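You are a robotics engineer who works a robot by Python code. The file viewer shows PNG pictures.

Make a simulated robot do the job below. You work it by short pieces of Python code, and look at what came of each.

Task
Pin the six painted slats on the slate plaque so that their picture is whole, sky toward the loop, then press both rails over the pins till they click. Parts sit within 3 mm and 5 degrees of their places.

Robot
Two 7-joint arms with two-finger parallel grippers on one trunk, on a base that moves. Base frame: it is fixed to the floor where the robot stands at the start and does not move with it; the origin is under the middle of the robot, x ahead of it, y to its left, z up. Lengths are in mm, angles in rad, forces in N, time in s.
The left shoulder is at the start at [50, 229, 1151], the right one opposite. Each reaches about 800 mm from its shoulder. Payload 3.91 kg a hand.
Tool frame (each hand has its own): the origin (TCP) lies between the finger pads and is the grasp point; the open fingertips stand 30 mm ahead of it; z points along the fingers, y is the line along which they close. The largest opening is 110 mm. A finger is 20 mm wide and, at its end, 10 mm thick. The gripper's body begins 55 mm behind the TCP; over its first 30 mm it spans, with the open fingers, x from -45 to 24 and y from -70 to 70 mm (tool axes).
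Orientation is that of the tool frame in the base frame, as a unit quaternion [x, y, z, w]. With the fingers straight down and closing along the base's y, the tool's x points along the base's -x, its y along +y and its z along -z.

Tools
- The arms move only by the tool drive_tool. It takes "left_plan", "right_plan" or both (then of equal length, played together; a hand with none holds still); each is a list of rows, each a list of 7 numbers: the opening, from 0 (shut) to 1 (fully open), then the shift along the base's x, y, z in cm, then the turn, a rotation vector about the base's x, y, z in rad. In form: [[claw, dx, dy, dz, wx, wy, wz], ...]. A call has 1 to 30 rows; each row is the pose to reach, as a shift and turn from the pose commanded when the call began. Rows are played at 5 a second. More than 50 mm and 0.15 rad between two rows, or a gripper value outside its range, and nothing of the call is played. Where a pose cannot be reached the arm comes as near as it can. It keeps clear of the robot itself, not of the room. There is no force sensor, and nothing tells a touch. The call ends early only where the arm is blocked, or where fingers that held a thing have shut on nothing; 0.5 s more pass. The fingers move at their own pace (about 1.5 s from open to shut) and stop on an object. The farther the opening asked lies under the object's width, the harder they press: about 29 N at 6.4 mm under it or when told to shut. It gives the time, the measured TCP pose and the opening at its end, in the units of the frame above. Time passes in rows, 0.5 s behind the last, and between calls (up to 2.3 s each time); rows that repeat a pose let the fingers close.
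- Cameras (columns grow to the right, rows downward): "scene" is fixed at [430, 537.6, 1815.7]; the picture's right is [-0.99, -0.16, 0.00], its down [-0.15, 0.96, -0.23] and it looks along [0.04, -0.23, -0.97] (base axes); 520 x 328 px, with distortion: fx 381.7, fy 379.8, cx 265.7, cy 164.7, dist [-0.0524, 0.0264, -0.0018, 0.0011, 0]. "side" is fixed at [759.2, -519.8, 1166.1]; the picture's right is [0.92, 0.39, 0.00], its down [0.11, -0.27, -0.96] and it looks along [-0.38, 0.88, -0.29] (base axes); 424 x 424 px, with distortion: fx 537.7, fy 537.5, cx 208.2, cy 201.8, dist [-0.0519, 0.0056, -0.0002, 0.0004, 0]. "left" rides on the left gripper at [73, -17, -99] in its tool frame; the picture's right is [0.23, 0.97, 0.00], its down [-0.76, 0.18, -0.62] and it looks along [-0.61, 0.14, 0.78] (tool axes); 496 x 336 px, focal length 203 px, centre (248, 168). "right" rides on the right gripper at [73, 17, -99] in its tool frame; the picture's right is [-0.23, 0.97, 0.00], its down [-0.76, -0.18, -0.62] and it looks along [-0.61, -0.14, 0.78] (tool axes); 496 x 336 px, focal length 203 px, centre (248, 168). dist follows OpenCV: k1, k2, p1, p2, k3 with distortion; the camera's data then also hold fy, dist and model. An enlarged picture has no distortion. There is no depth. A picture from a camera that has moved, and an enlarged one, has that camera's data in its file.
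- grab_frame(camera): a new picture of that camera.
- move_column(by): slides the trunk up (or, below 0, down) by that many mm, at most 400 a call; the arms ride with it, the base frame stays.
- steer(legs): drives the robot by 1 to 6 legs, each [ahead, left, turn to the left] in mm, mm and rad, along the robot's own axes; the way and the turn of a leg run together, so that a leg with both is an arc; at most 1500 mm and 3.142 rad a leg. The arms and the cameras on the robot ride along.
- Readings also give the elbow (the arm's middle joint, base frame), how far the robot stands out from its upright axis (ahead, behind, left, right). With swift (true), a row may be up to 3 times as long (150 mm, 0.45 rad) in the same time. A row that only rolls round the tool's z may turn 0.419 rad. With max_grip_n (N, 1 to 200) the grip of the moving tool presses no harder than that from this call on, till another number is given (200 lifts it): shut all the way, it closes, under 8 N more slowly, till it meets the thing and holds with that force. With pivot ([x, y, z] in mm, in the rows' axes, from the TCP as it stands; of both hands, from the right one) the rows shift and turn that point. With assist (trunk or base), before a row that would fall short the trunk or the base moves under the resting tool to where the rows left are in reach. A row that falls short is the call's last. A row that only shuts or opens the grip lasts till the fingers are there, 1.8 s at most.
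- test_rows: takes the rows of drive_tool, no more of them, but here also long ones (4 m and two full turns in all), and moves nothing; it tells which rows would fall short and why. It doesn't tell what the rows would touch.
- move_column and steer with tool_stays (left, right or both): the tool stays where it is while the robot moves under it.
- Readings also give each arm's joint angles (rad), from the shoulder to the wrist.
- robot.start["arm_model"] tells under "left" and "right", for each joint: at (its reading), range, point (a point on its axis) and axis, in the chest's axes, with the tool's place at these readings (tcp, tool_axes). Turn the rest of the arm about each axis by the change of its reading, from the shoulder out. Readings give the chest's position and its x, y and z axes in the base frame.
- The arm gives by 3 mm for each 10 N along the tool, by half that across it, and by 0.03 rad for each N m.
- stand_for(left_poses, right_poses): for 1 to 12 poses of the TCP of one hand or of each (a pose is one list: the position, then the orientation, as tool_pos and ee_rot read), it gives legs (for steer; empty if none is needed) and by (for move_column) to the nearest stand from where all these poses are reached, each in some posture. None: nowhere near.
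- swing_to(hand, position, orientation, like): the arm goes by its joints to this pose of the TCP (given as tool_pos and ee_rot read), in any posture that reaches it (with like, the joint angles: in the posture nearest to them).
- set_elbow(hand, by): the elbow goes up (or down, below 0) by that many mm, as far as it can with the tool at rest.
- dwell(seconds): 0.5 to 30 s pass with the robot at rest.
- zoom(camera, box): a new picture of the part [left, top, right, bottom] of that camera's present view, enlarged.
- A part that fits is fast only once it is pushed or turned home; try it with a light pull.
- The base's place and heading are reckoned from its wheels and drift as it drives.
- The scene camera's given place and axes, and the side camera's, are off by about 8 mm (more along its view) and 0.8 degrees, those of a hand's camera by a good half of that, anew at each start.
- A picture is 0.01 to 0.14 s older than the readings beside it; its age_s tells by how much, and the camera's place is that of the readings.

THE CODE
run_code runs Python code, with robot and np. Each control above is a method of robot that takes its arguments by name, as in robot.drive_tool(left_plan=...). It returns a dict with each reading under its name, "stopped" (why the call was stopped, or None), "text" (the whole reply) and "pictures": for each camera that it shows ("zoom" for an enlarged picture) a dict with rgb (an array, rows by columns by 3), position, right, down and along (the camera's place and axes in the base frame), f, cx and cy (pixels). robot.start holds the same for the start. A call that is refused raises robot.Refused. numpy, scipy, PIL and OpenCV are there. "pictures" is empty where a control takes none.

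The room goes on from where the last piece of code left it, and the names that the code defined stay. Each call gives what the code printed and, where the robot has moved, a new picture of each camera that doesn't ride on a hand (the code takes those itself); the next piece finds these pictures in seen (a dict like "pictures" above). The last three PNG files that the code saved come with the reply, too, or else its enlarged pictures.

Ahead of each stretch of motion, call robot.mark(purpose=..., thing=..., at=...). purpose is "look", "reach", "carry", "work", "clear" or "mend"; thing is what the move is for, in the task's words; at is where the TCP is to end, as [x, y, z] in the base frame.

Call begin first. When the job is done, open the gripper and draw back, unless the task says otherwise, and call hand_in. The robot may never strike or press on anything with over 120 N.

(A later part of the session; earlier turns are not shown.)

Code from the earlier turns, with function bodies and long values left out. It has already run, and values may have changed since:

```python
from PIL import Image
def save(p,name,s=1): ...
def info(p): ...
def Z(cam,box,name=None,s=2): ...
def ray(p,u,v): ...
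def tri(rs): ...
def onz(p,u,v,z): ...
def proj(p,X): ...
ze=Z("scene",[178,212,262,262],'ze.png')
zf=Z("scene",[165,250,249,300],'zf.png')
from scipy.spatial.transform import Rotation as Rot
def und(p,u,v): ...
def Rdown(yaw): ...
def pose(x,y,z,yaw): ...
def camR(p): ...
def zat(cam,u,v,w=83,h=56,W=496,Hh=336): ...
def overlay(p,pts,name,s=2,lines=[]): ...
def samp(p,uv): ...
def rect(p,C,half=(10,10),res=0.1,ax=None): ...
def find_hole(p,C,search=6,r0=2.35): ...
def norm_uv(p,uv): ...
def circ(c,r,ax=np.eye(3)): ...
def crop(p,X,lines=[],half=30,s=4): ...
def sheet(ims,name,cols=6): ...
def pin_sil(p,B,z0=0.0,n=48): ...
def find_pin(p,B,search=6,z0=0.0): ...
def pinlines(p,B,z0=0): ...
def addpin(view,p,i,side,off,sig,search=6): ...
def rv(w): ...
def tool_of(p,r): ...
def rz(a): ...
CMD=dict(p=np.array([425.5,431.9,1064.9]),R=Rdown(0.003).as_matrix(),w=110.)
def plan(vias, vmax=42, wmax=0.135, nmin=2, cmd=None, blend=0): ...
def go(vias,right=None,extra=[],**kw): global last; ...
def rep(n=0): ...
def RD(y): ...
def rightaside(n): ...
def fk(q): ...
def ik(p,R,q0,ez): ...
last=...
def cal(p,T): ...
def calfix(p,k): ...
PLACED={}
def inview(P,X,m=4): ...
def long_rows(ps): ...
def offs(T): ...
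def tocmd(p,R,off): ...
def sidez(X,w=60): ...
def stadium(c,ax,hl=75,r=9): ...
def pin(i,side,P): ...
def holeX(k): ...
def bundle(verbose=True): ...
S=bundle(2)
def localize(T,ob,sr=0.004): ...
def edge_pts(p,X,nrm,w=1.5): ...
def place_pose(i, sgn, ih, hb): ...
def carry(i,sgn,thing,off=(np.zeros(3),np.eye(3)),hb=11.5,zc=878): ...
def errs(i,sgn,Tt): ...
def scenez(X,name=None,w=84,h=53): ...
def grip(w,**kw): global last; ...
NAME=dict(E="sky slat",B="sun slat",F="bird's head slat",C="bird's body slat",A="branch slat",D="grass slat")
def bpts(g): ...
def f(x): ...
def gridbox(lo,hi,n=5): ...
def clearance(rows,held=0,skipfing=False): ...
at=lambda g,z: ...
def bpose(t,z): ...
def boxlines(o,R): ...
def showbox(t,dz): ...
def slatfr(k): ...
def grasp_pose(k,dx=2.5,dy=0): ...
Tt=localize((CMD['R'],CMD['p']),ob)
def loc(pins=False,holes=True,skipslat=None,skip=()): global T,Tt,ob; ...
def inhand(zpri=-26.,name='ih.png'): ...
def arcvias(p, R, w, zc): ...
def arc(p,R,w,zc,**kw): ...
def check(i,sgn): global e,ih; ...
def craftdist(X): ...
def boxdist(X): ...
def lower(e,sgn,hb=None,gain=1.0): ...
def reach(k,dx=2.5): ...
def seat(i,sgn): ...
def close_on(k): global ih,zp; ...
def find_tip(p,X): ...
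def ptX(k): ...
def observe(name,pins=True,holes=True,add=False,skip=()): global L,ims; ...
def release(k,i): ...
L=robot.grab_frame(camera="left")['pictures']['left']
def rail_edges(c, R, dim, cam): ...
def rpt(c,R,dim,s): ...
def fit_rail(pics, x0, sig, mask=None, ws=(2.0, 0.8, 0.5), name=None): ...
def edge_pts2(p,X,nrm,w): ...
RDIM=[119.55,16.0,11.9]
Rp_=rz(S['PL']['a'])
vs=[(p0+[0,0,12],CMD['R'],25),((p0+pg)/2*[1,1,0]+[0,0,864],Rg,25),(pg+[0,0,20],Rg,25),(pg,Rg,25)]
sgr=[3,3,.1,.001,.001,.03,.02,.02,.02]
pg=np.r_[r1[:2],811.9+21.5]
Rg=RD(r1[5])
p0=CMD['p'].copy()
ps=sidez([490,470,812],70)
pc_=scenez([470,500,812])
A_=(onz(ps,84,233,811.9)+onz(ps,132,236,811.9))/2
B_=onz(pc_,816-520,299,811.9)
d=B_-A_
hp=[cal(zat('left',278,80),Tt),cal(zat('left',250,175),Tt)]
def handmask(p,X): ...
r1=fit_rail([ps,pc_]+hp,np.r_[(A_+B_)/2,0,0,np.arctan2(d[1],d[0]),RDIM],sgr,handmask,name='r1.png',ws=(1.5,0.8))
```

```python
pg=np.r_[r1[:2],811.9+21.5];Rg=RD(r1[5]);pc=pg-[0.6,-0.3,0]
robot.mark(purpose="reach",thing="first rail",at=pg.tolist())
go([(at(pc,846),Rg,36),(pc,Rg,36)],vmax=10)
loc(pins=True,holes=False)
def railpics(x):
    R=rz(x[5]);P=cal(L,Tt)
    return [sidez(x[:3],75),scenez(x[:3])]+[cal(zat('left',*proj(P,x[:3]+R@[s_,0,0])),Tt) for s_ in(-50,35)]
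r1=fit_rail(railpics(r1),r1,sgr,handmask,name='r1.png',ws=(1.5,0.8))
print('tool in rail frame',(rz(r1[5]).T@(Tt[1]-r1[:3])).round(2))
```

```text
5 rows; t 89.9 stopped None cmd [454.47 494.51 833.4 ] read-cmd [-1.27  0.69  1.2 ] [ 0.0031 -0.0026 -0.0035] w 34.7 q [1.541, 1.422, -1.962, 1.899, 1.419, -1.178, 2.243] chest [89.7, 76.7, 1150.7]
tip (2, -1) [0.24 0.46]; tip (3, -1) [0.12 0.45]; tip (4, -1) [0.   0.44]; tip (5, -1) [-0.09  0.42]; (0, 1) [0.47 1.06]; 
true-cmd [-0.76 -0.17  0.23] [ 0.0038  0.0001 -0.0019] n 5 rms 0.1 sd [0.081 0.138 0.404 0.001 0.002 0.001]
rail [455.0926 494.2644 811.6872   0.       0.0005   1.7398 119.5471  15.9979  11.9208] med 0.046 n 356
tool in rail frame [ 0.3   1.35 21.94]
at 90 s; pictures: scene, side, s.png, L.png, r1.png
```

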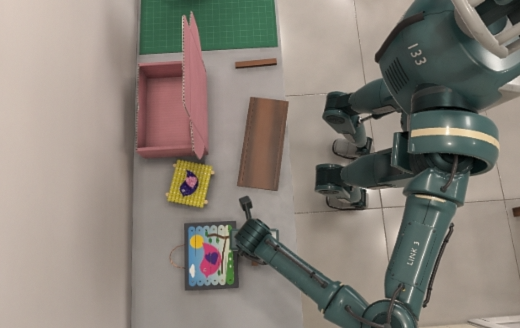

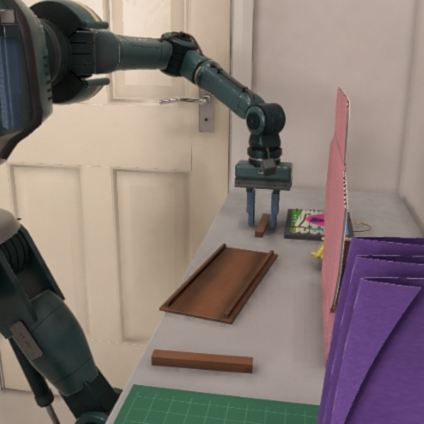

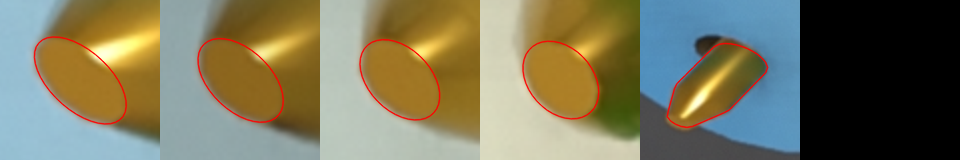

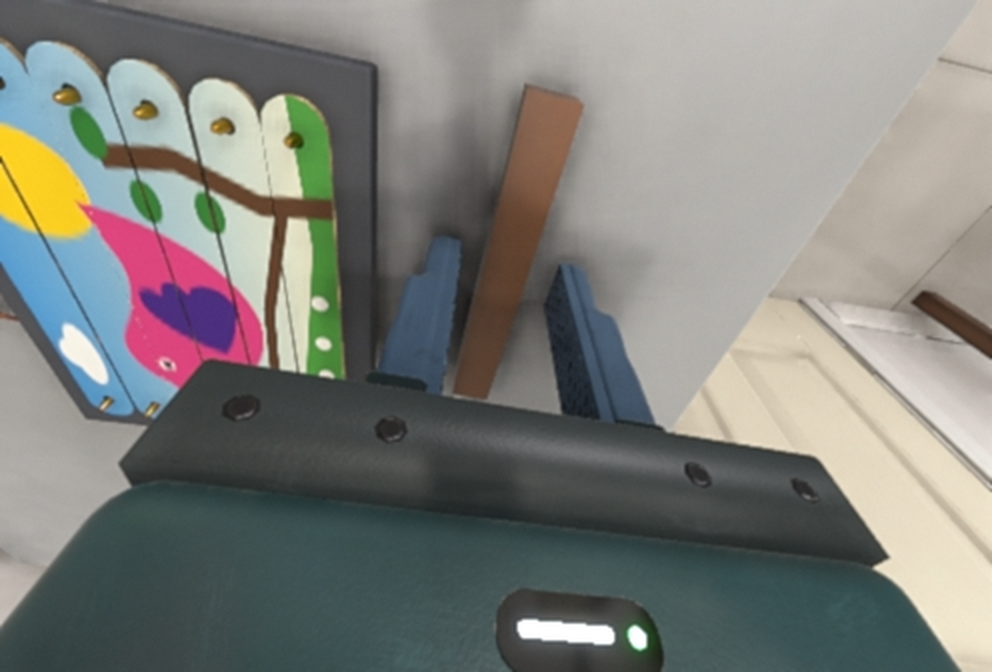

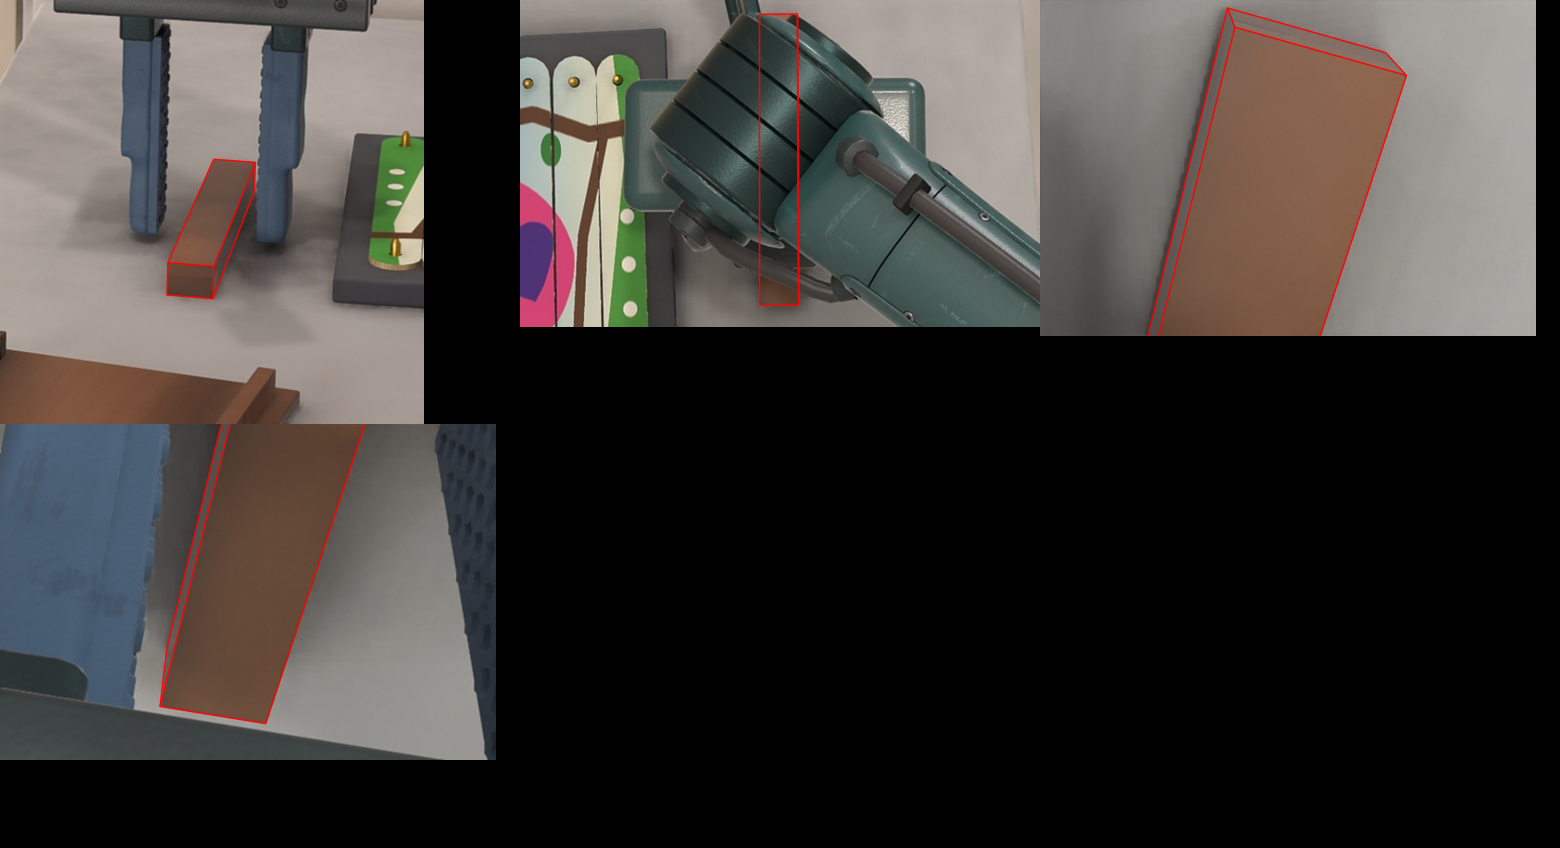

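```python
grip(0,max_grip_n=200);loc(pins=True,holes=False)
r1[:2]+=rz(r1[5])[:2,1]*1.3
r1=fit_rail(railpics(r1),r1,sgr,handmask,ws=(1.5,0.8))
def rail_inhand(x):
    Rh=Tt[0]@RD(0).T;return np.r_[Rh.T@(x[:3]-Tt[1]),Rot.from_matrix(Rh.T@rz(x[5])@rv([x[3],x[4],0])).as_rotvec()]
def rail_world(h):
    Rh=Tt[0]@RD(0).T;R=Rh@rv(h[3:]);y=np.arctan2(R[1,0],R[0,0]);w=Rot.from_matrix(rz(-y)@R).as_rotvec();return np.r_[Tt[1]+Rh@h[:3],w[:2],y,RDIM]
rh=rail_inhand(r1);print('in hand',rh)
assert 13<last['left_width']<16.5 and abs(rh[5])<0.02
def rail_pose(side,hb):
    R=rz(S['PL']['a']-rh[5]);return pin(2.5,side,S['PL'])+[0,0,hb+RDIM[2]]-R@rh[:3],R@RD(0)
def railcheck(side,locf=None):
    global rx,re_,rh2
    if locf: locf()
    else: loc(pins=True,holes=False,skip=[(i,side) for i in range(6)])
    x=rail_world(rh);pics=railpics(x)
    rx=fit_rail([pics[0]]+pics[2:],x,[1,1,1,.005,.02,.02,.02,.02,.02],lambda p,X:handmask(p,X)&((X[:,0]<570-(X[:,1]-490)*0.19)|(p is not pics[0])),name='r1.png',ws=(1.5,0.8,0.5));rh2=rail_inhand(rx);print('in hand',rh2)
    R=rz(rx[5])@rv([rx[3],rx[4],0])
    re_=np.array([Rp_.T@(rx[:3]+R@[s_*2.5*S['PL']['pitch'],0,-RDIM[2]]-pin(2.5-2.5*s_,side,S['PL'])) for s_ in(-1,1)])
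    print('rail underside - pin foot (along, across, up): near',re_[0].round(2),'far',re_[1].round(2))
    save(sidez(pin(3.5,side,S['PL'])+[0,0,8],50),'sd.png',2)
p,R=tocmd(*rail_pose(1,12),(np.array([0.2,0,0.3]),rz(0.002)))
robot.mark(purpose="carry",thing="first rail",at=rail_pose(1,2)[0].tolist())
arc(p,R,0,880);railcheck(1)
```

```text
1 rows; t 90.7 stopped None cmd [454.47 494.51 833.4 ] read-cmd [-1.17  0.59  1.2 ] [ 0.0031 -0.0026 -0.0035] w 15.2 q [1.541, 1.422, -1.962, 1.899, 1.419, -1.178, 2.243] chest [89.7, 76.7, 1150.7]
tip (2, -1) [0.43 0.42]; tip (3, -1) [0.3  0.42]; tip (4, -1) [0.18 0.4 ]; tip (5, -1) [0.06 0.39]; tip (0, 1) [0.83 1.51]; tip (1, 1) [0.66 1.45]; 
true-cmd [-0.76 -0.11  0.07] [ 0.0024 -0.0007 -0.002 ] n 6 rms 0.07 sd [0.06  0.057 0.294 0.001 0.002 0.   ]
rail [453.8806 494.0615 811.7228   0.0004   0.0001   1.7395 119.549   16.0094  11.9264] med 0.028 n 253
in hand [ -0.4056  -0.0898 -21.7432   0.0015   0.0024   0.0015]
bow 0 box clearance [116. 117. 121. 128. 136. 145. 154. 163. 166. 171. 175. 180. 181. 173.]
14 rows; t 94.0 stopped None cmd [546.37 607.84 855.1 ] read-cmd [2.13 1.66 0.6 ] [0.     0.     0.0054] w 15.2 q [1.585, 1.215, -1.953, 1.244, 1.698, -1.223, 0.222] chest [89.7, 76.6, 1150.7]
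(0, -1) [1.33 0.77]; tip (1, -1) [1.32 0.77]; tip (2, -1) [1.21 0.81]; tip (3, -1) [1.16 0.84]; tip (4, -1) [1.09 0.9 ]; 
true-cmd [0.36 0.44 0.35] [0.0001 0.0007 0.007 ] n 5 rms 0.14 sd [0.331 0.325 0.564 0.004 0.003 0.003]
rail [546.351  608.1793 833.677    0.0033   0.0033   0.2197 119.55    16.0058  11.9121] med 0.029 n 188
in hand [ -0.3727  -0.0265 -21.7674   0.0031   0.0027   0.0017]
rail underside - pin foot (along, across, up): near [ 0.23  0.26 12.18] far [ 0.23  0.75 11.87]
at 94 s; pictures: scene, side, L.png, r1.png, sd.png
```

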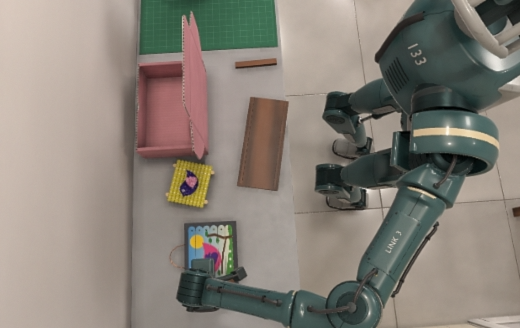

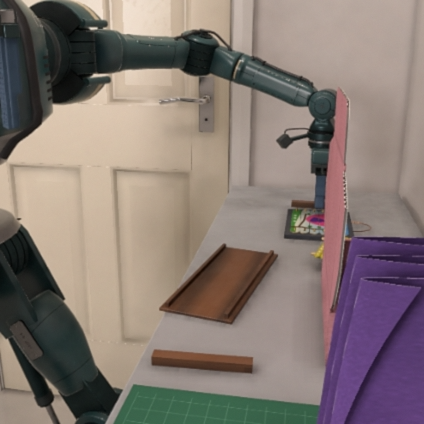

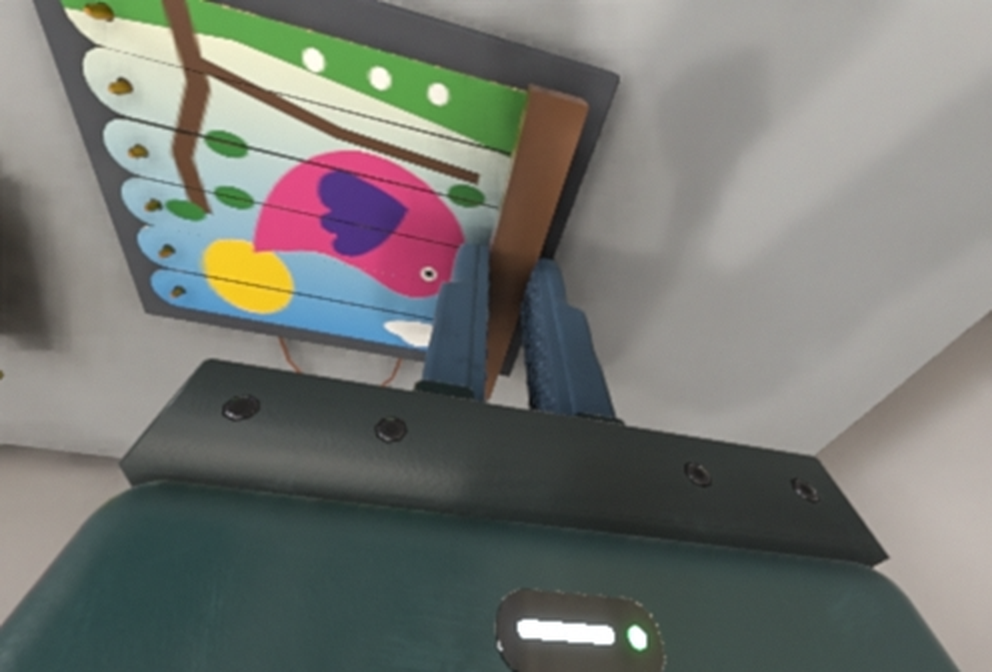

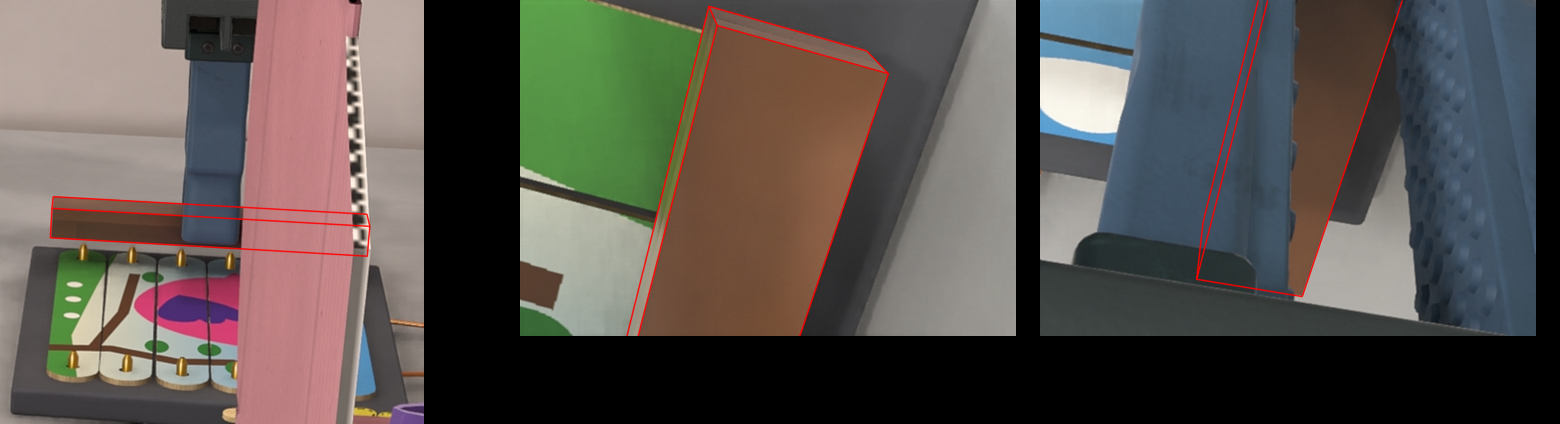

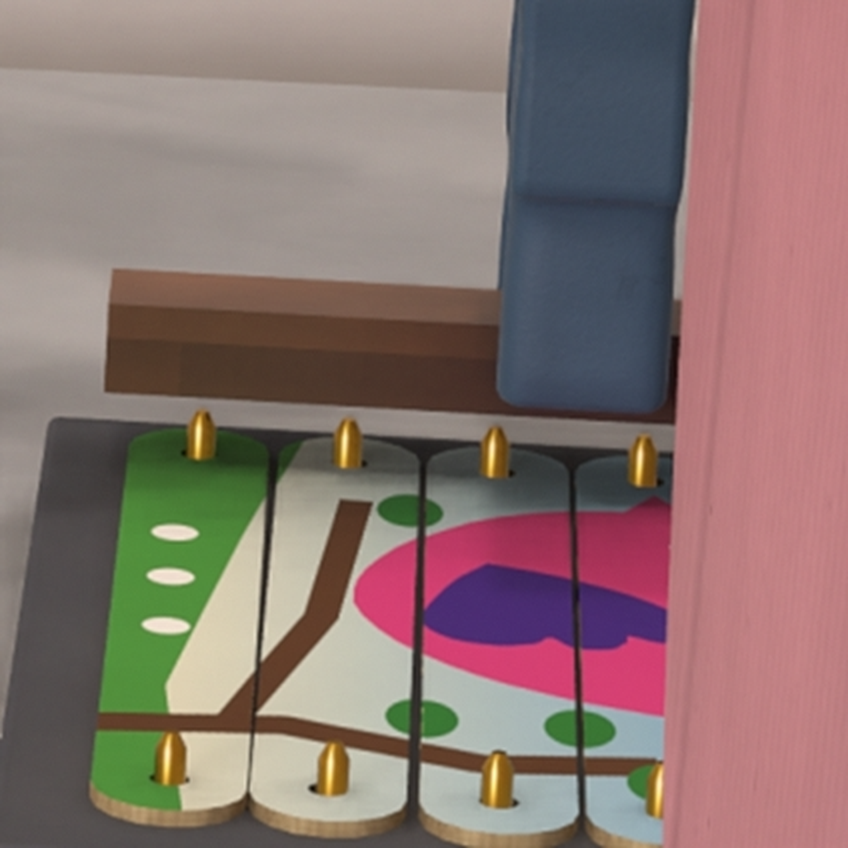

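```python
rh=rh2.copy()
def rail_lower(hb,gain=0.7):
    d=-re_.mean(0);d[:2]*=gain;d[2]+=hb;d=Rp_@d;dyaw=-gain*(re_[1,1]-re_[0,1])/93.6
    R=rz(dyaw)@CMD['R'];p=CMD['p']+d;q=p.copy();q[2]=CMD['p'][2]-max(0.7,re_[:,2].min()-9.5);print('corr',d.round(2),dyaw)
    go([(p,R,0)] if hb>8 else [(q,R,0),(p,R,0)],vmax=4)
rail_lower(2.0);railcheck(1)
```

```text
corr [ -0.08  -0.38 -10.02] -0.003635004919526628
5 rows; t 95.2 stopped None cmd [546.29 607.46 845.08] read-cmd [0.11 1.24 0.52] [0.     0.     0.0009] w 15.2 q [1.56, 1.208, -1.951, 1.237, 1.7, -1.203, 0.211] chest [89.5, 76.5, 1150.7]
(0, -1) [-0.82  1.04]; tip (1, -1) [-0.76  1.05]; tip (2, -1) [-0.7   1.11]; tip (3, -1) [-0.65  1.16]; tip (4, -1) [-0.6   1.22]; tip (5, -1) [-0.53  1.28]; 
true-cmd [ 0.01 -0.01  1.39] [-0.0009  0.0005  0.0016] n 6 rms 0.12 sd [0.278 0.22  0.534 0.004 0.003 0.002]
rail [545.9145 607.2575 825.003    0.0032   0.0042   0.2105 119.55    15.9993  11.9227] med 0.036 n 182
in hand [ -0.403   -0.0936 -21.4597   0.004    0.0036   0.0014]
rail underside - pin foot (along, across, up): near [-0.4  -0.11  3.54] far [-0.41 -0.49  3.15]
at 95 s; pictures: scene, side, L.png, r1.png, sd.png
```

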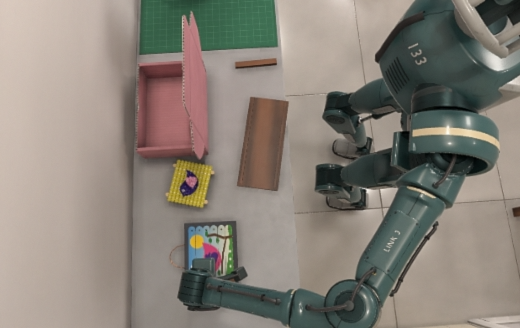

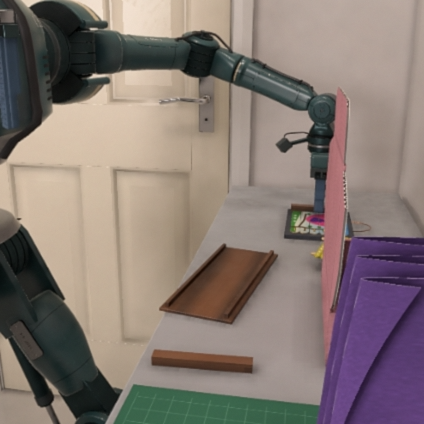

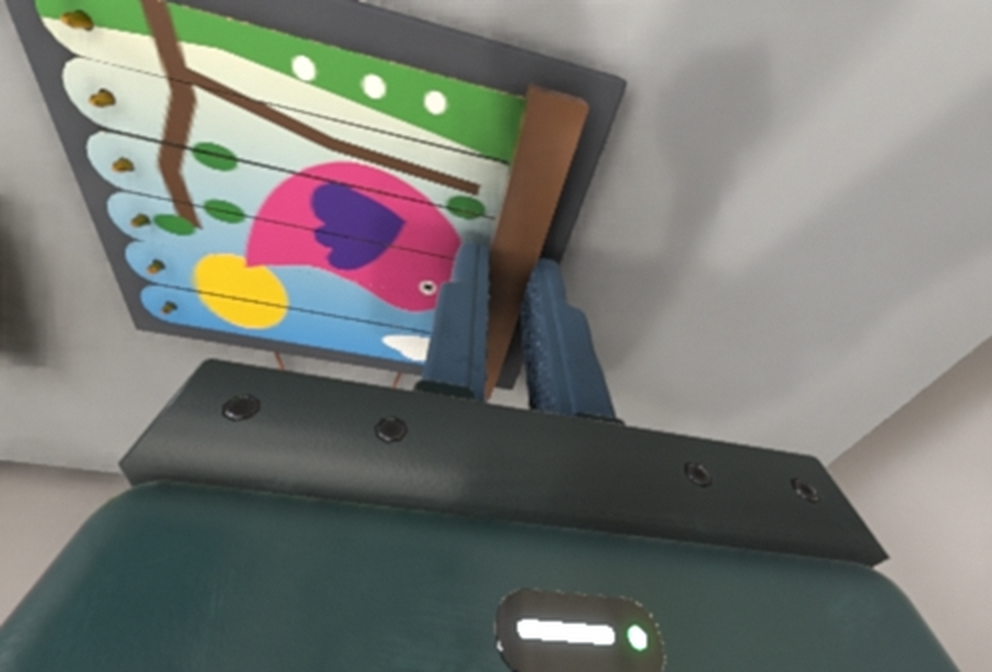

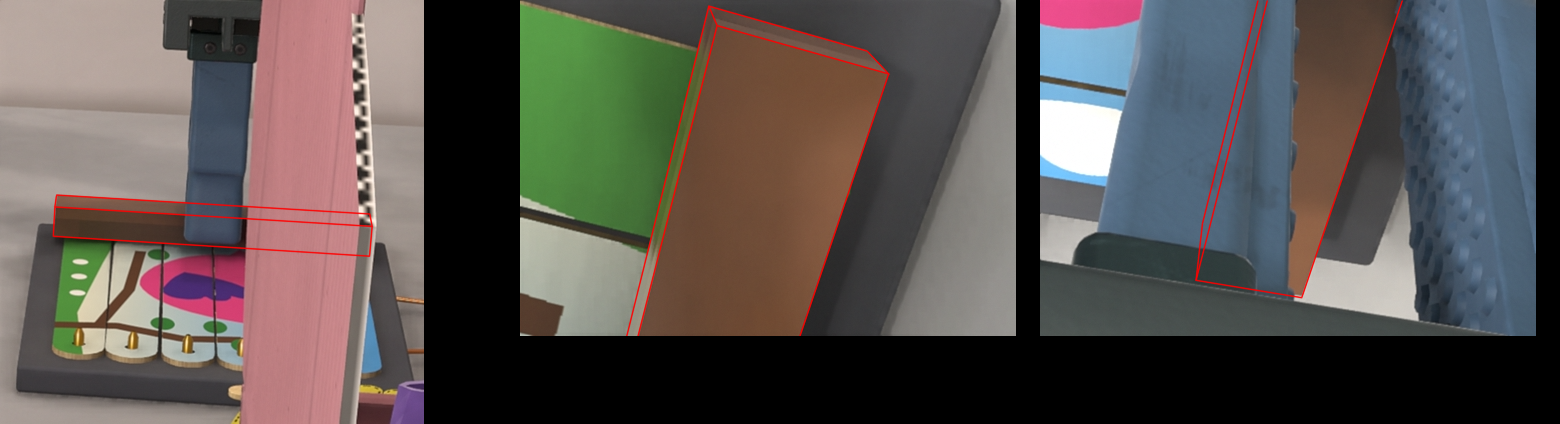

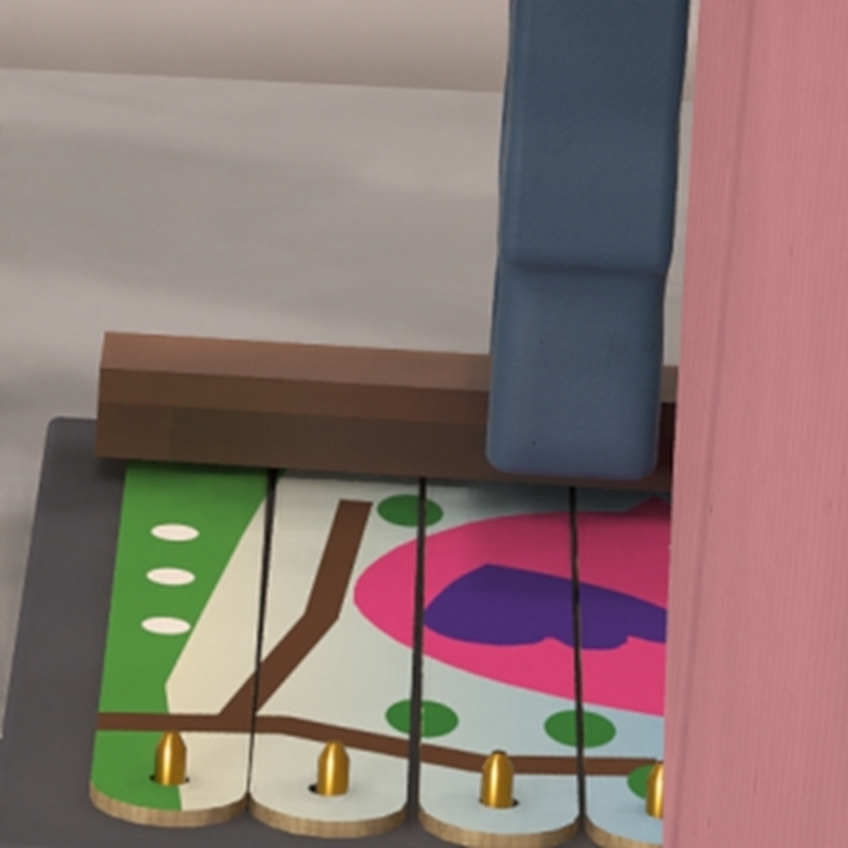

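```python
zseat=CMD['p'][2];pp=CMD['p']+Rp_@[0.2,0.2,0]
robot.mark(purpose="work",thing="first rail",at=(pp-[0,0,1.3]).tolist())
go([(pp-[0,0,9.5],CMD['R'],0)],vmax=3.5);railcheck(1)
```

```text
5 rows; t 96.5 stopped None cmd [546.44 607.7  835.58] read-cmd [-0.44  0.8  10.22] [ 0.0022 -0.0018  0.0009] w 15.2 q [1.55, 1.203, -1.946, 1.227, 1.702, -1.196, 0.208] chest [89.5, 76.0, 1150.5]
tip (0, -1) [-0.01  0.23]; tip (1, -1) [-0.09  0.24]; tip (2, -1) [-0.18  0.3 ]; tip (3, -1) [-0.26  0.34]; tip (4, -1) [-0.35  0.39]; tip (5, -1) [-0.41  0.44]; 
true-cmd [0.13 0.08 9.81] [-0.0004 -0.0019  0.0025] n 6 rms 0.12 sd [0.232 0.215 0.57  0.004 0.002 0.002]
rail [546.2309 607.6344 823.8902  -0.0009   0.0005   0.2095 119.55    16.0003  11.9189] med 0.033 n 179
in hand [ -0.4046  -0.0494 -21.4924  -0.0001   0.0023  -0.0005]
rail underside - pin foot (along, across, up): near [0.03 0.19 2.26] far [ 0.03 -0.29  2.21]
at 97 s; pictures: scene, side, L.png, r1.png, sd.png
```

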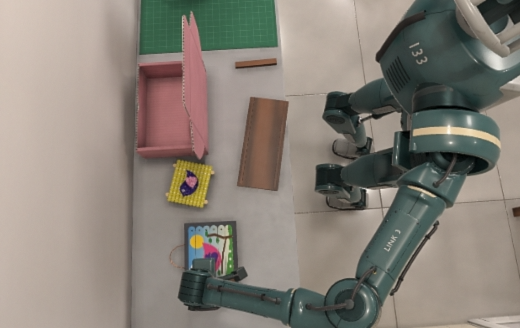

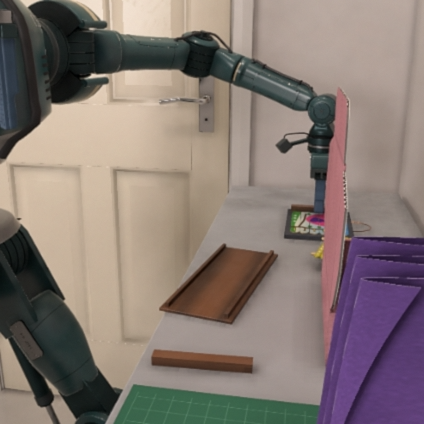

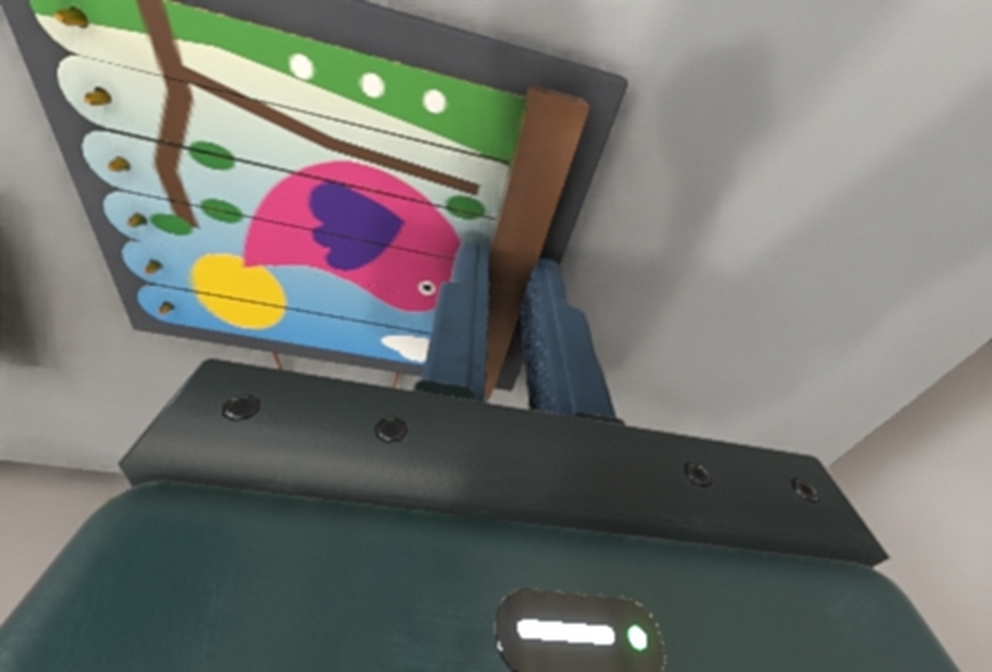

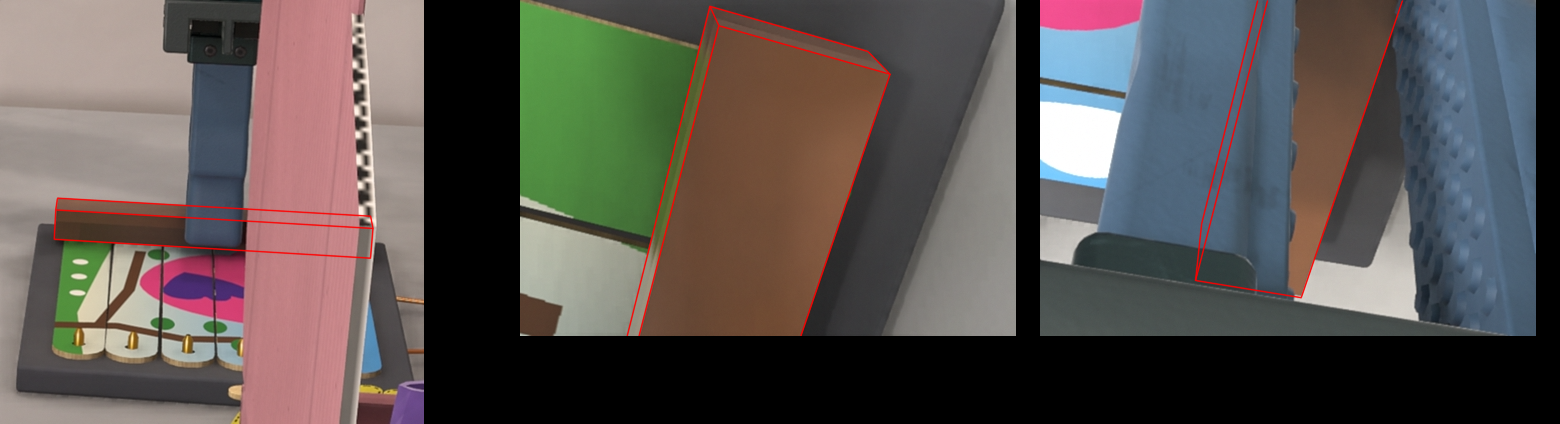

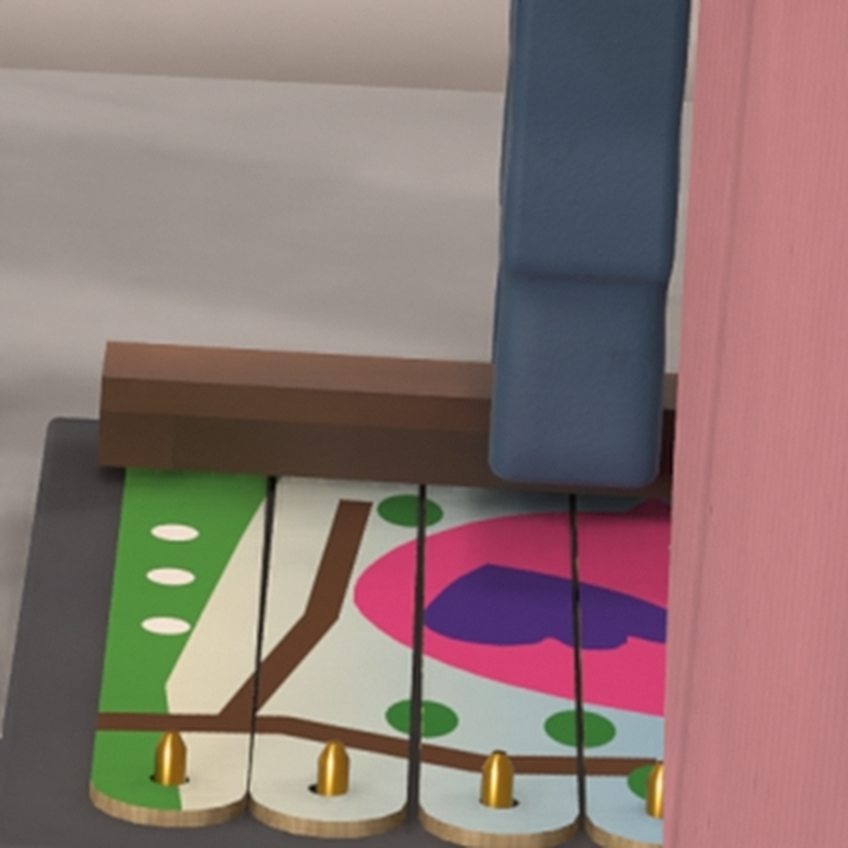

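```python
before=sidez(pin(3.5,1,S['PL'])+[0,0,8],50);zs_=Tt[1][2]
go([(at(pp,zs_+2.3),CMD['R'],0)],vmax=5);railcheck(1)
after=sidez(pin(3.5,1,S['PL'])+[0,0,8],50)
Image.fromarray(np.hstack([before['rgb'][140:424,:260],after['rgb'][140:424,:260]])).resize((1560,852),Image.BICUBIC).save('cmp.png')
```

```text
5 rows; t 97.8 stopped None cmd [546.44 607.7  847.68] read-cmd [-0.64  0.6  -1.78] [0.002  0.0002 0.0009] w 15.2 q [1.555, 1.211, -1.943, 1.244, 1.693, -1.203, 0.218] chest [90.7, 78.3, 1150.3]
tip (0, -1) [-0.13  0.13]; tip (1, -1) [-0.2   0.13]; tip (2, -1) [-0.22  0.12]; tip (3, -1) [-0.29  0.12]; tip (4, -1) [-0.36  0.13]; tip (5, -1) [-0.44  0.12]; 
true-cmd [ 0.14  0.03 -2.  ] [ 0.0018 -0.0013  0.0019] n 6 rms 0.14 sd [0.232 0.215 0.543 0.004 0.002 0.002]
rail [546.2322 607.7116 823.9047  -0.0005   0.0017   0.2091 119.55    16.0072  11.9195] med 0.031 n 181
in hand [ -0.3825   0.0206 -21.7774  -0.0019   0.0033  -0.0002]
rail underside - pin foot (along, across, up): near [0.03 0.29 2.33] far [ 0.03 -0.23  2.17]
at 98 s; pictures: scene, side, r1.png, sd.png, cmp.png
```

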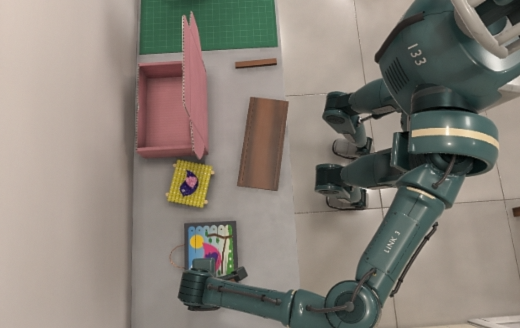

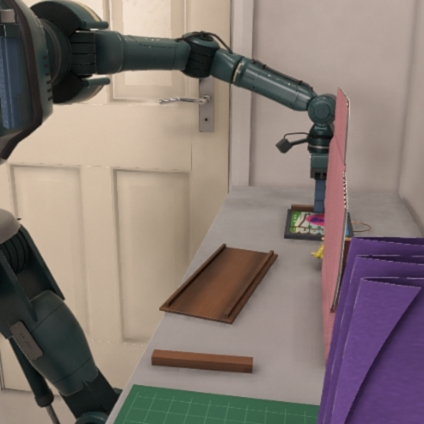

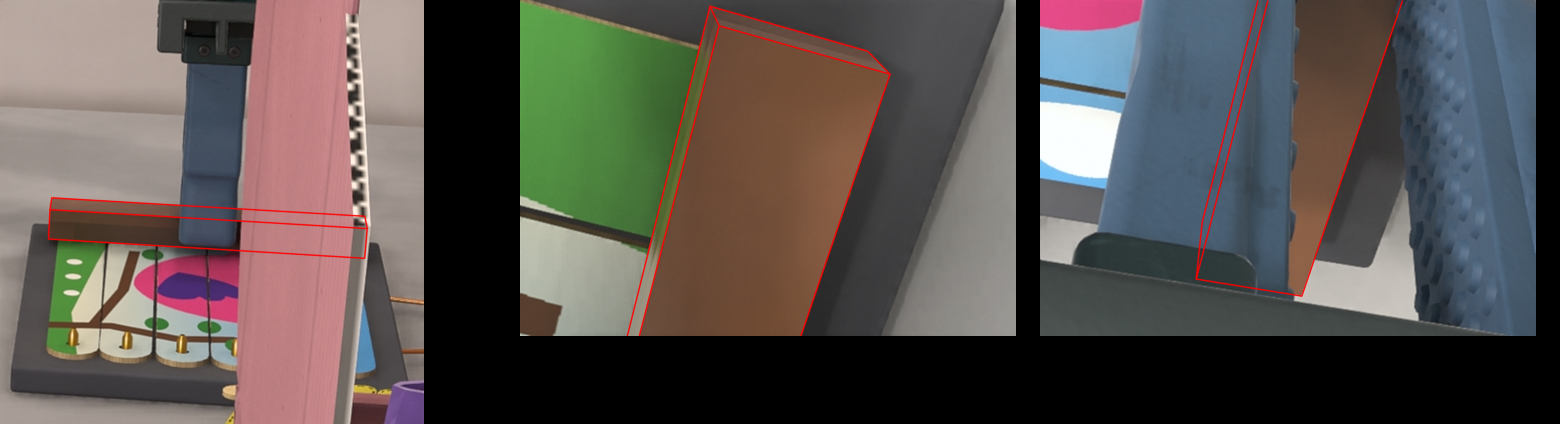

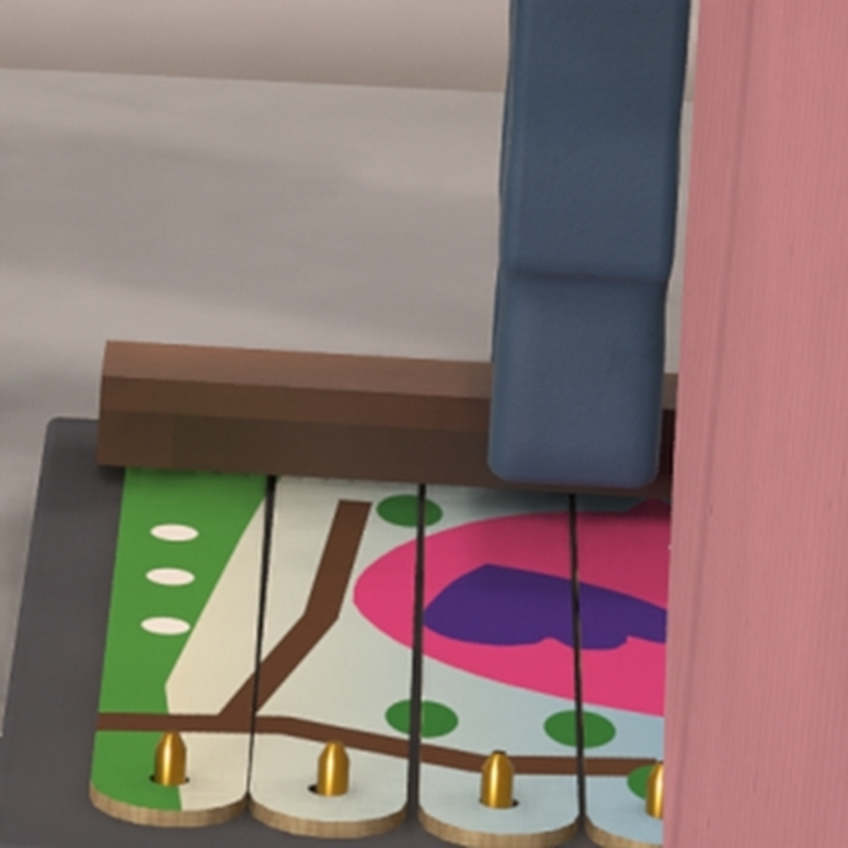

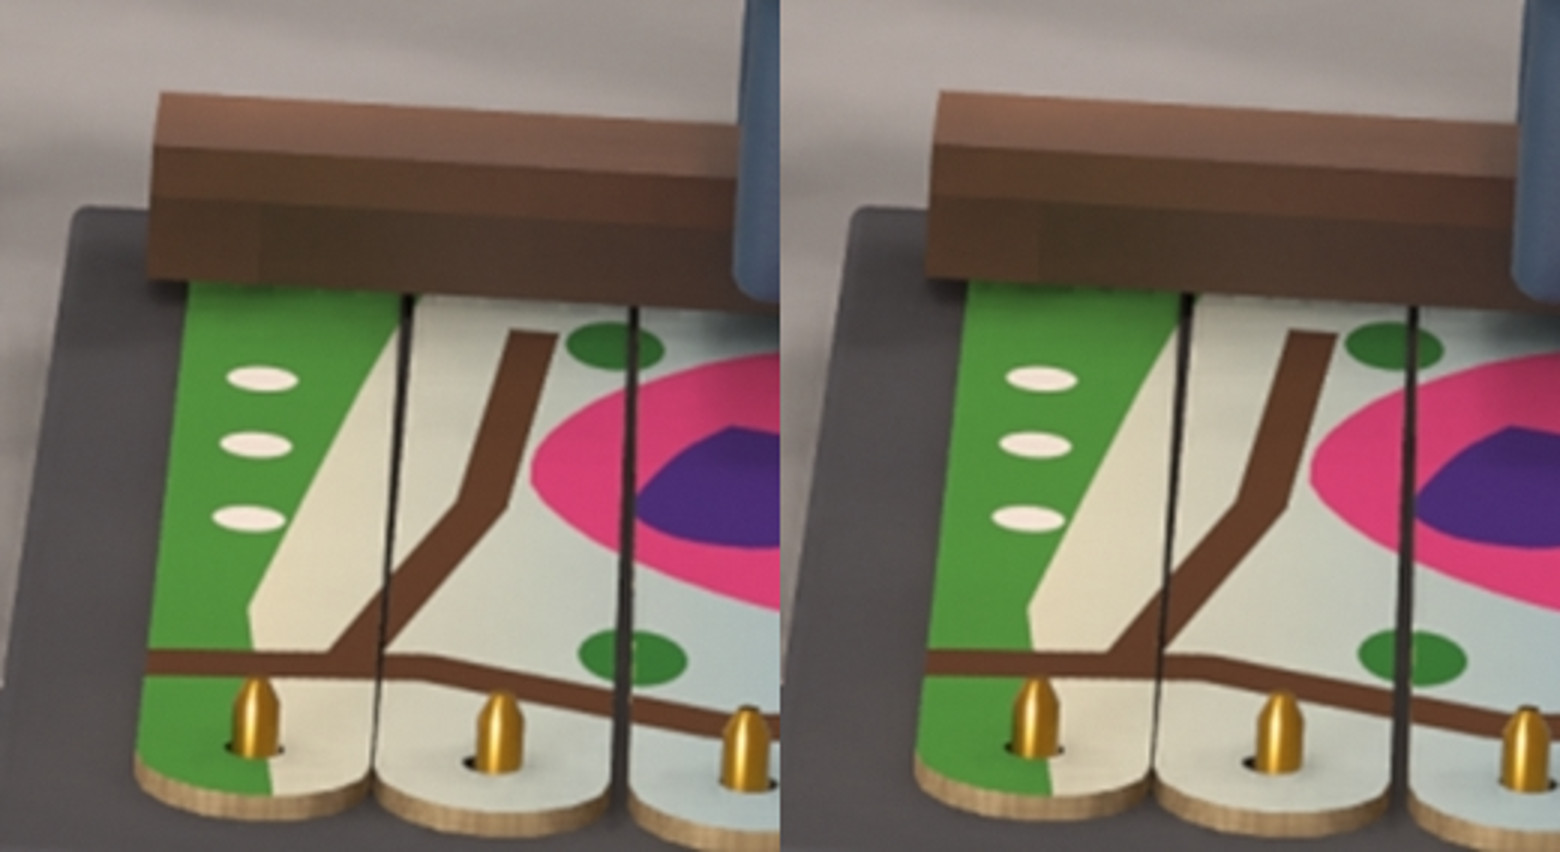

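```python
go([(at(pp,zs_+4.2),CMD['R'],0)],nmin=1);railcheck(1)
after=sidez(pin(3.5,1,S['PL'])+[0,0,8],50)
Image.fromarray(np.hstack([before['rgb'][140:424,:260],after['rgb'][140:424,:260]])).resize((1560,852),Image.BICUBIC).save('cmp.png')
```

```text
1 rows; t 98.3 stopped None cmd [546.44 607.7  849.58] read-cmd [ 0.16  0.4  -2.08] [0.004  0.0004 0.0009] w 15.2 q [1.559, 1.215, -1.941, 1.248, 1.688, -1.208, 0.222] chest [90.9, 78.3, 1150.4]
tip (0, -1) [0.12 0.19]; tip (1, -1) [0.03 0.15]; tip (2, -1) [-0.05  0.14]; tip (3, -1) [-0.14  0.11]; tip (4, -1) [-0.25  0.09]; tip (5, -1) [-0.34  0.06]; 
true-cmd [ 0.21 -0.04 -2.66] [0.0029 0.0001 0.0005] n 6 rms 0.08 sd [0.233 0.216 0.548 0.004 0.002 0.002]
rail [545.9544 607.426  825.6782   0.0085  -0.0015   0.2079 119.5501  15.9956  11.9263] med 0.047 n 188
in hand [ -0.7409  -0.1435 -21.2431   0.0056  -0.001    0.    ]
rail underside - pin foot (along, across, up): near [-0.26  0.23  3.95] far [-0.26 -0.39  4.1 ]
at 98 s; pictures: scene, side, r1.png, sd.png, cmp.png
```

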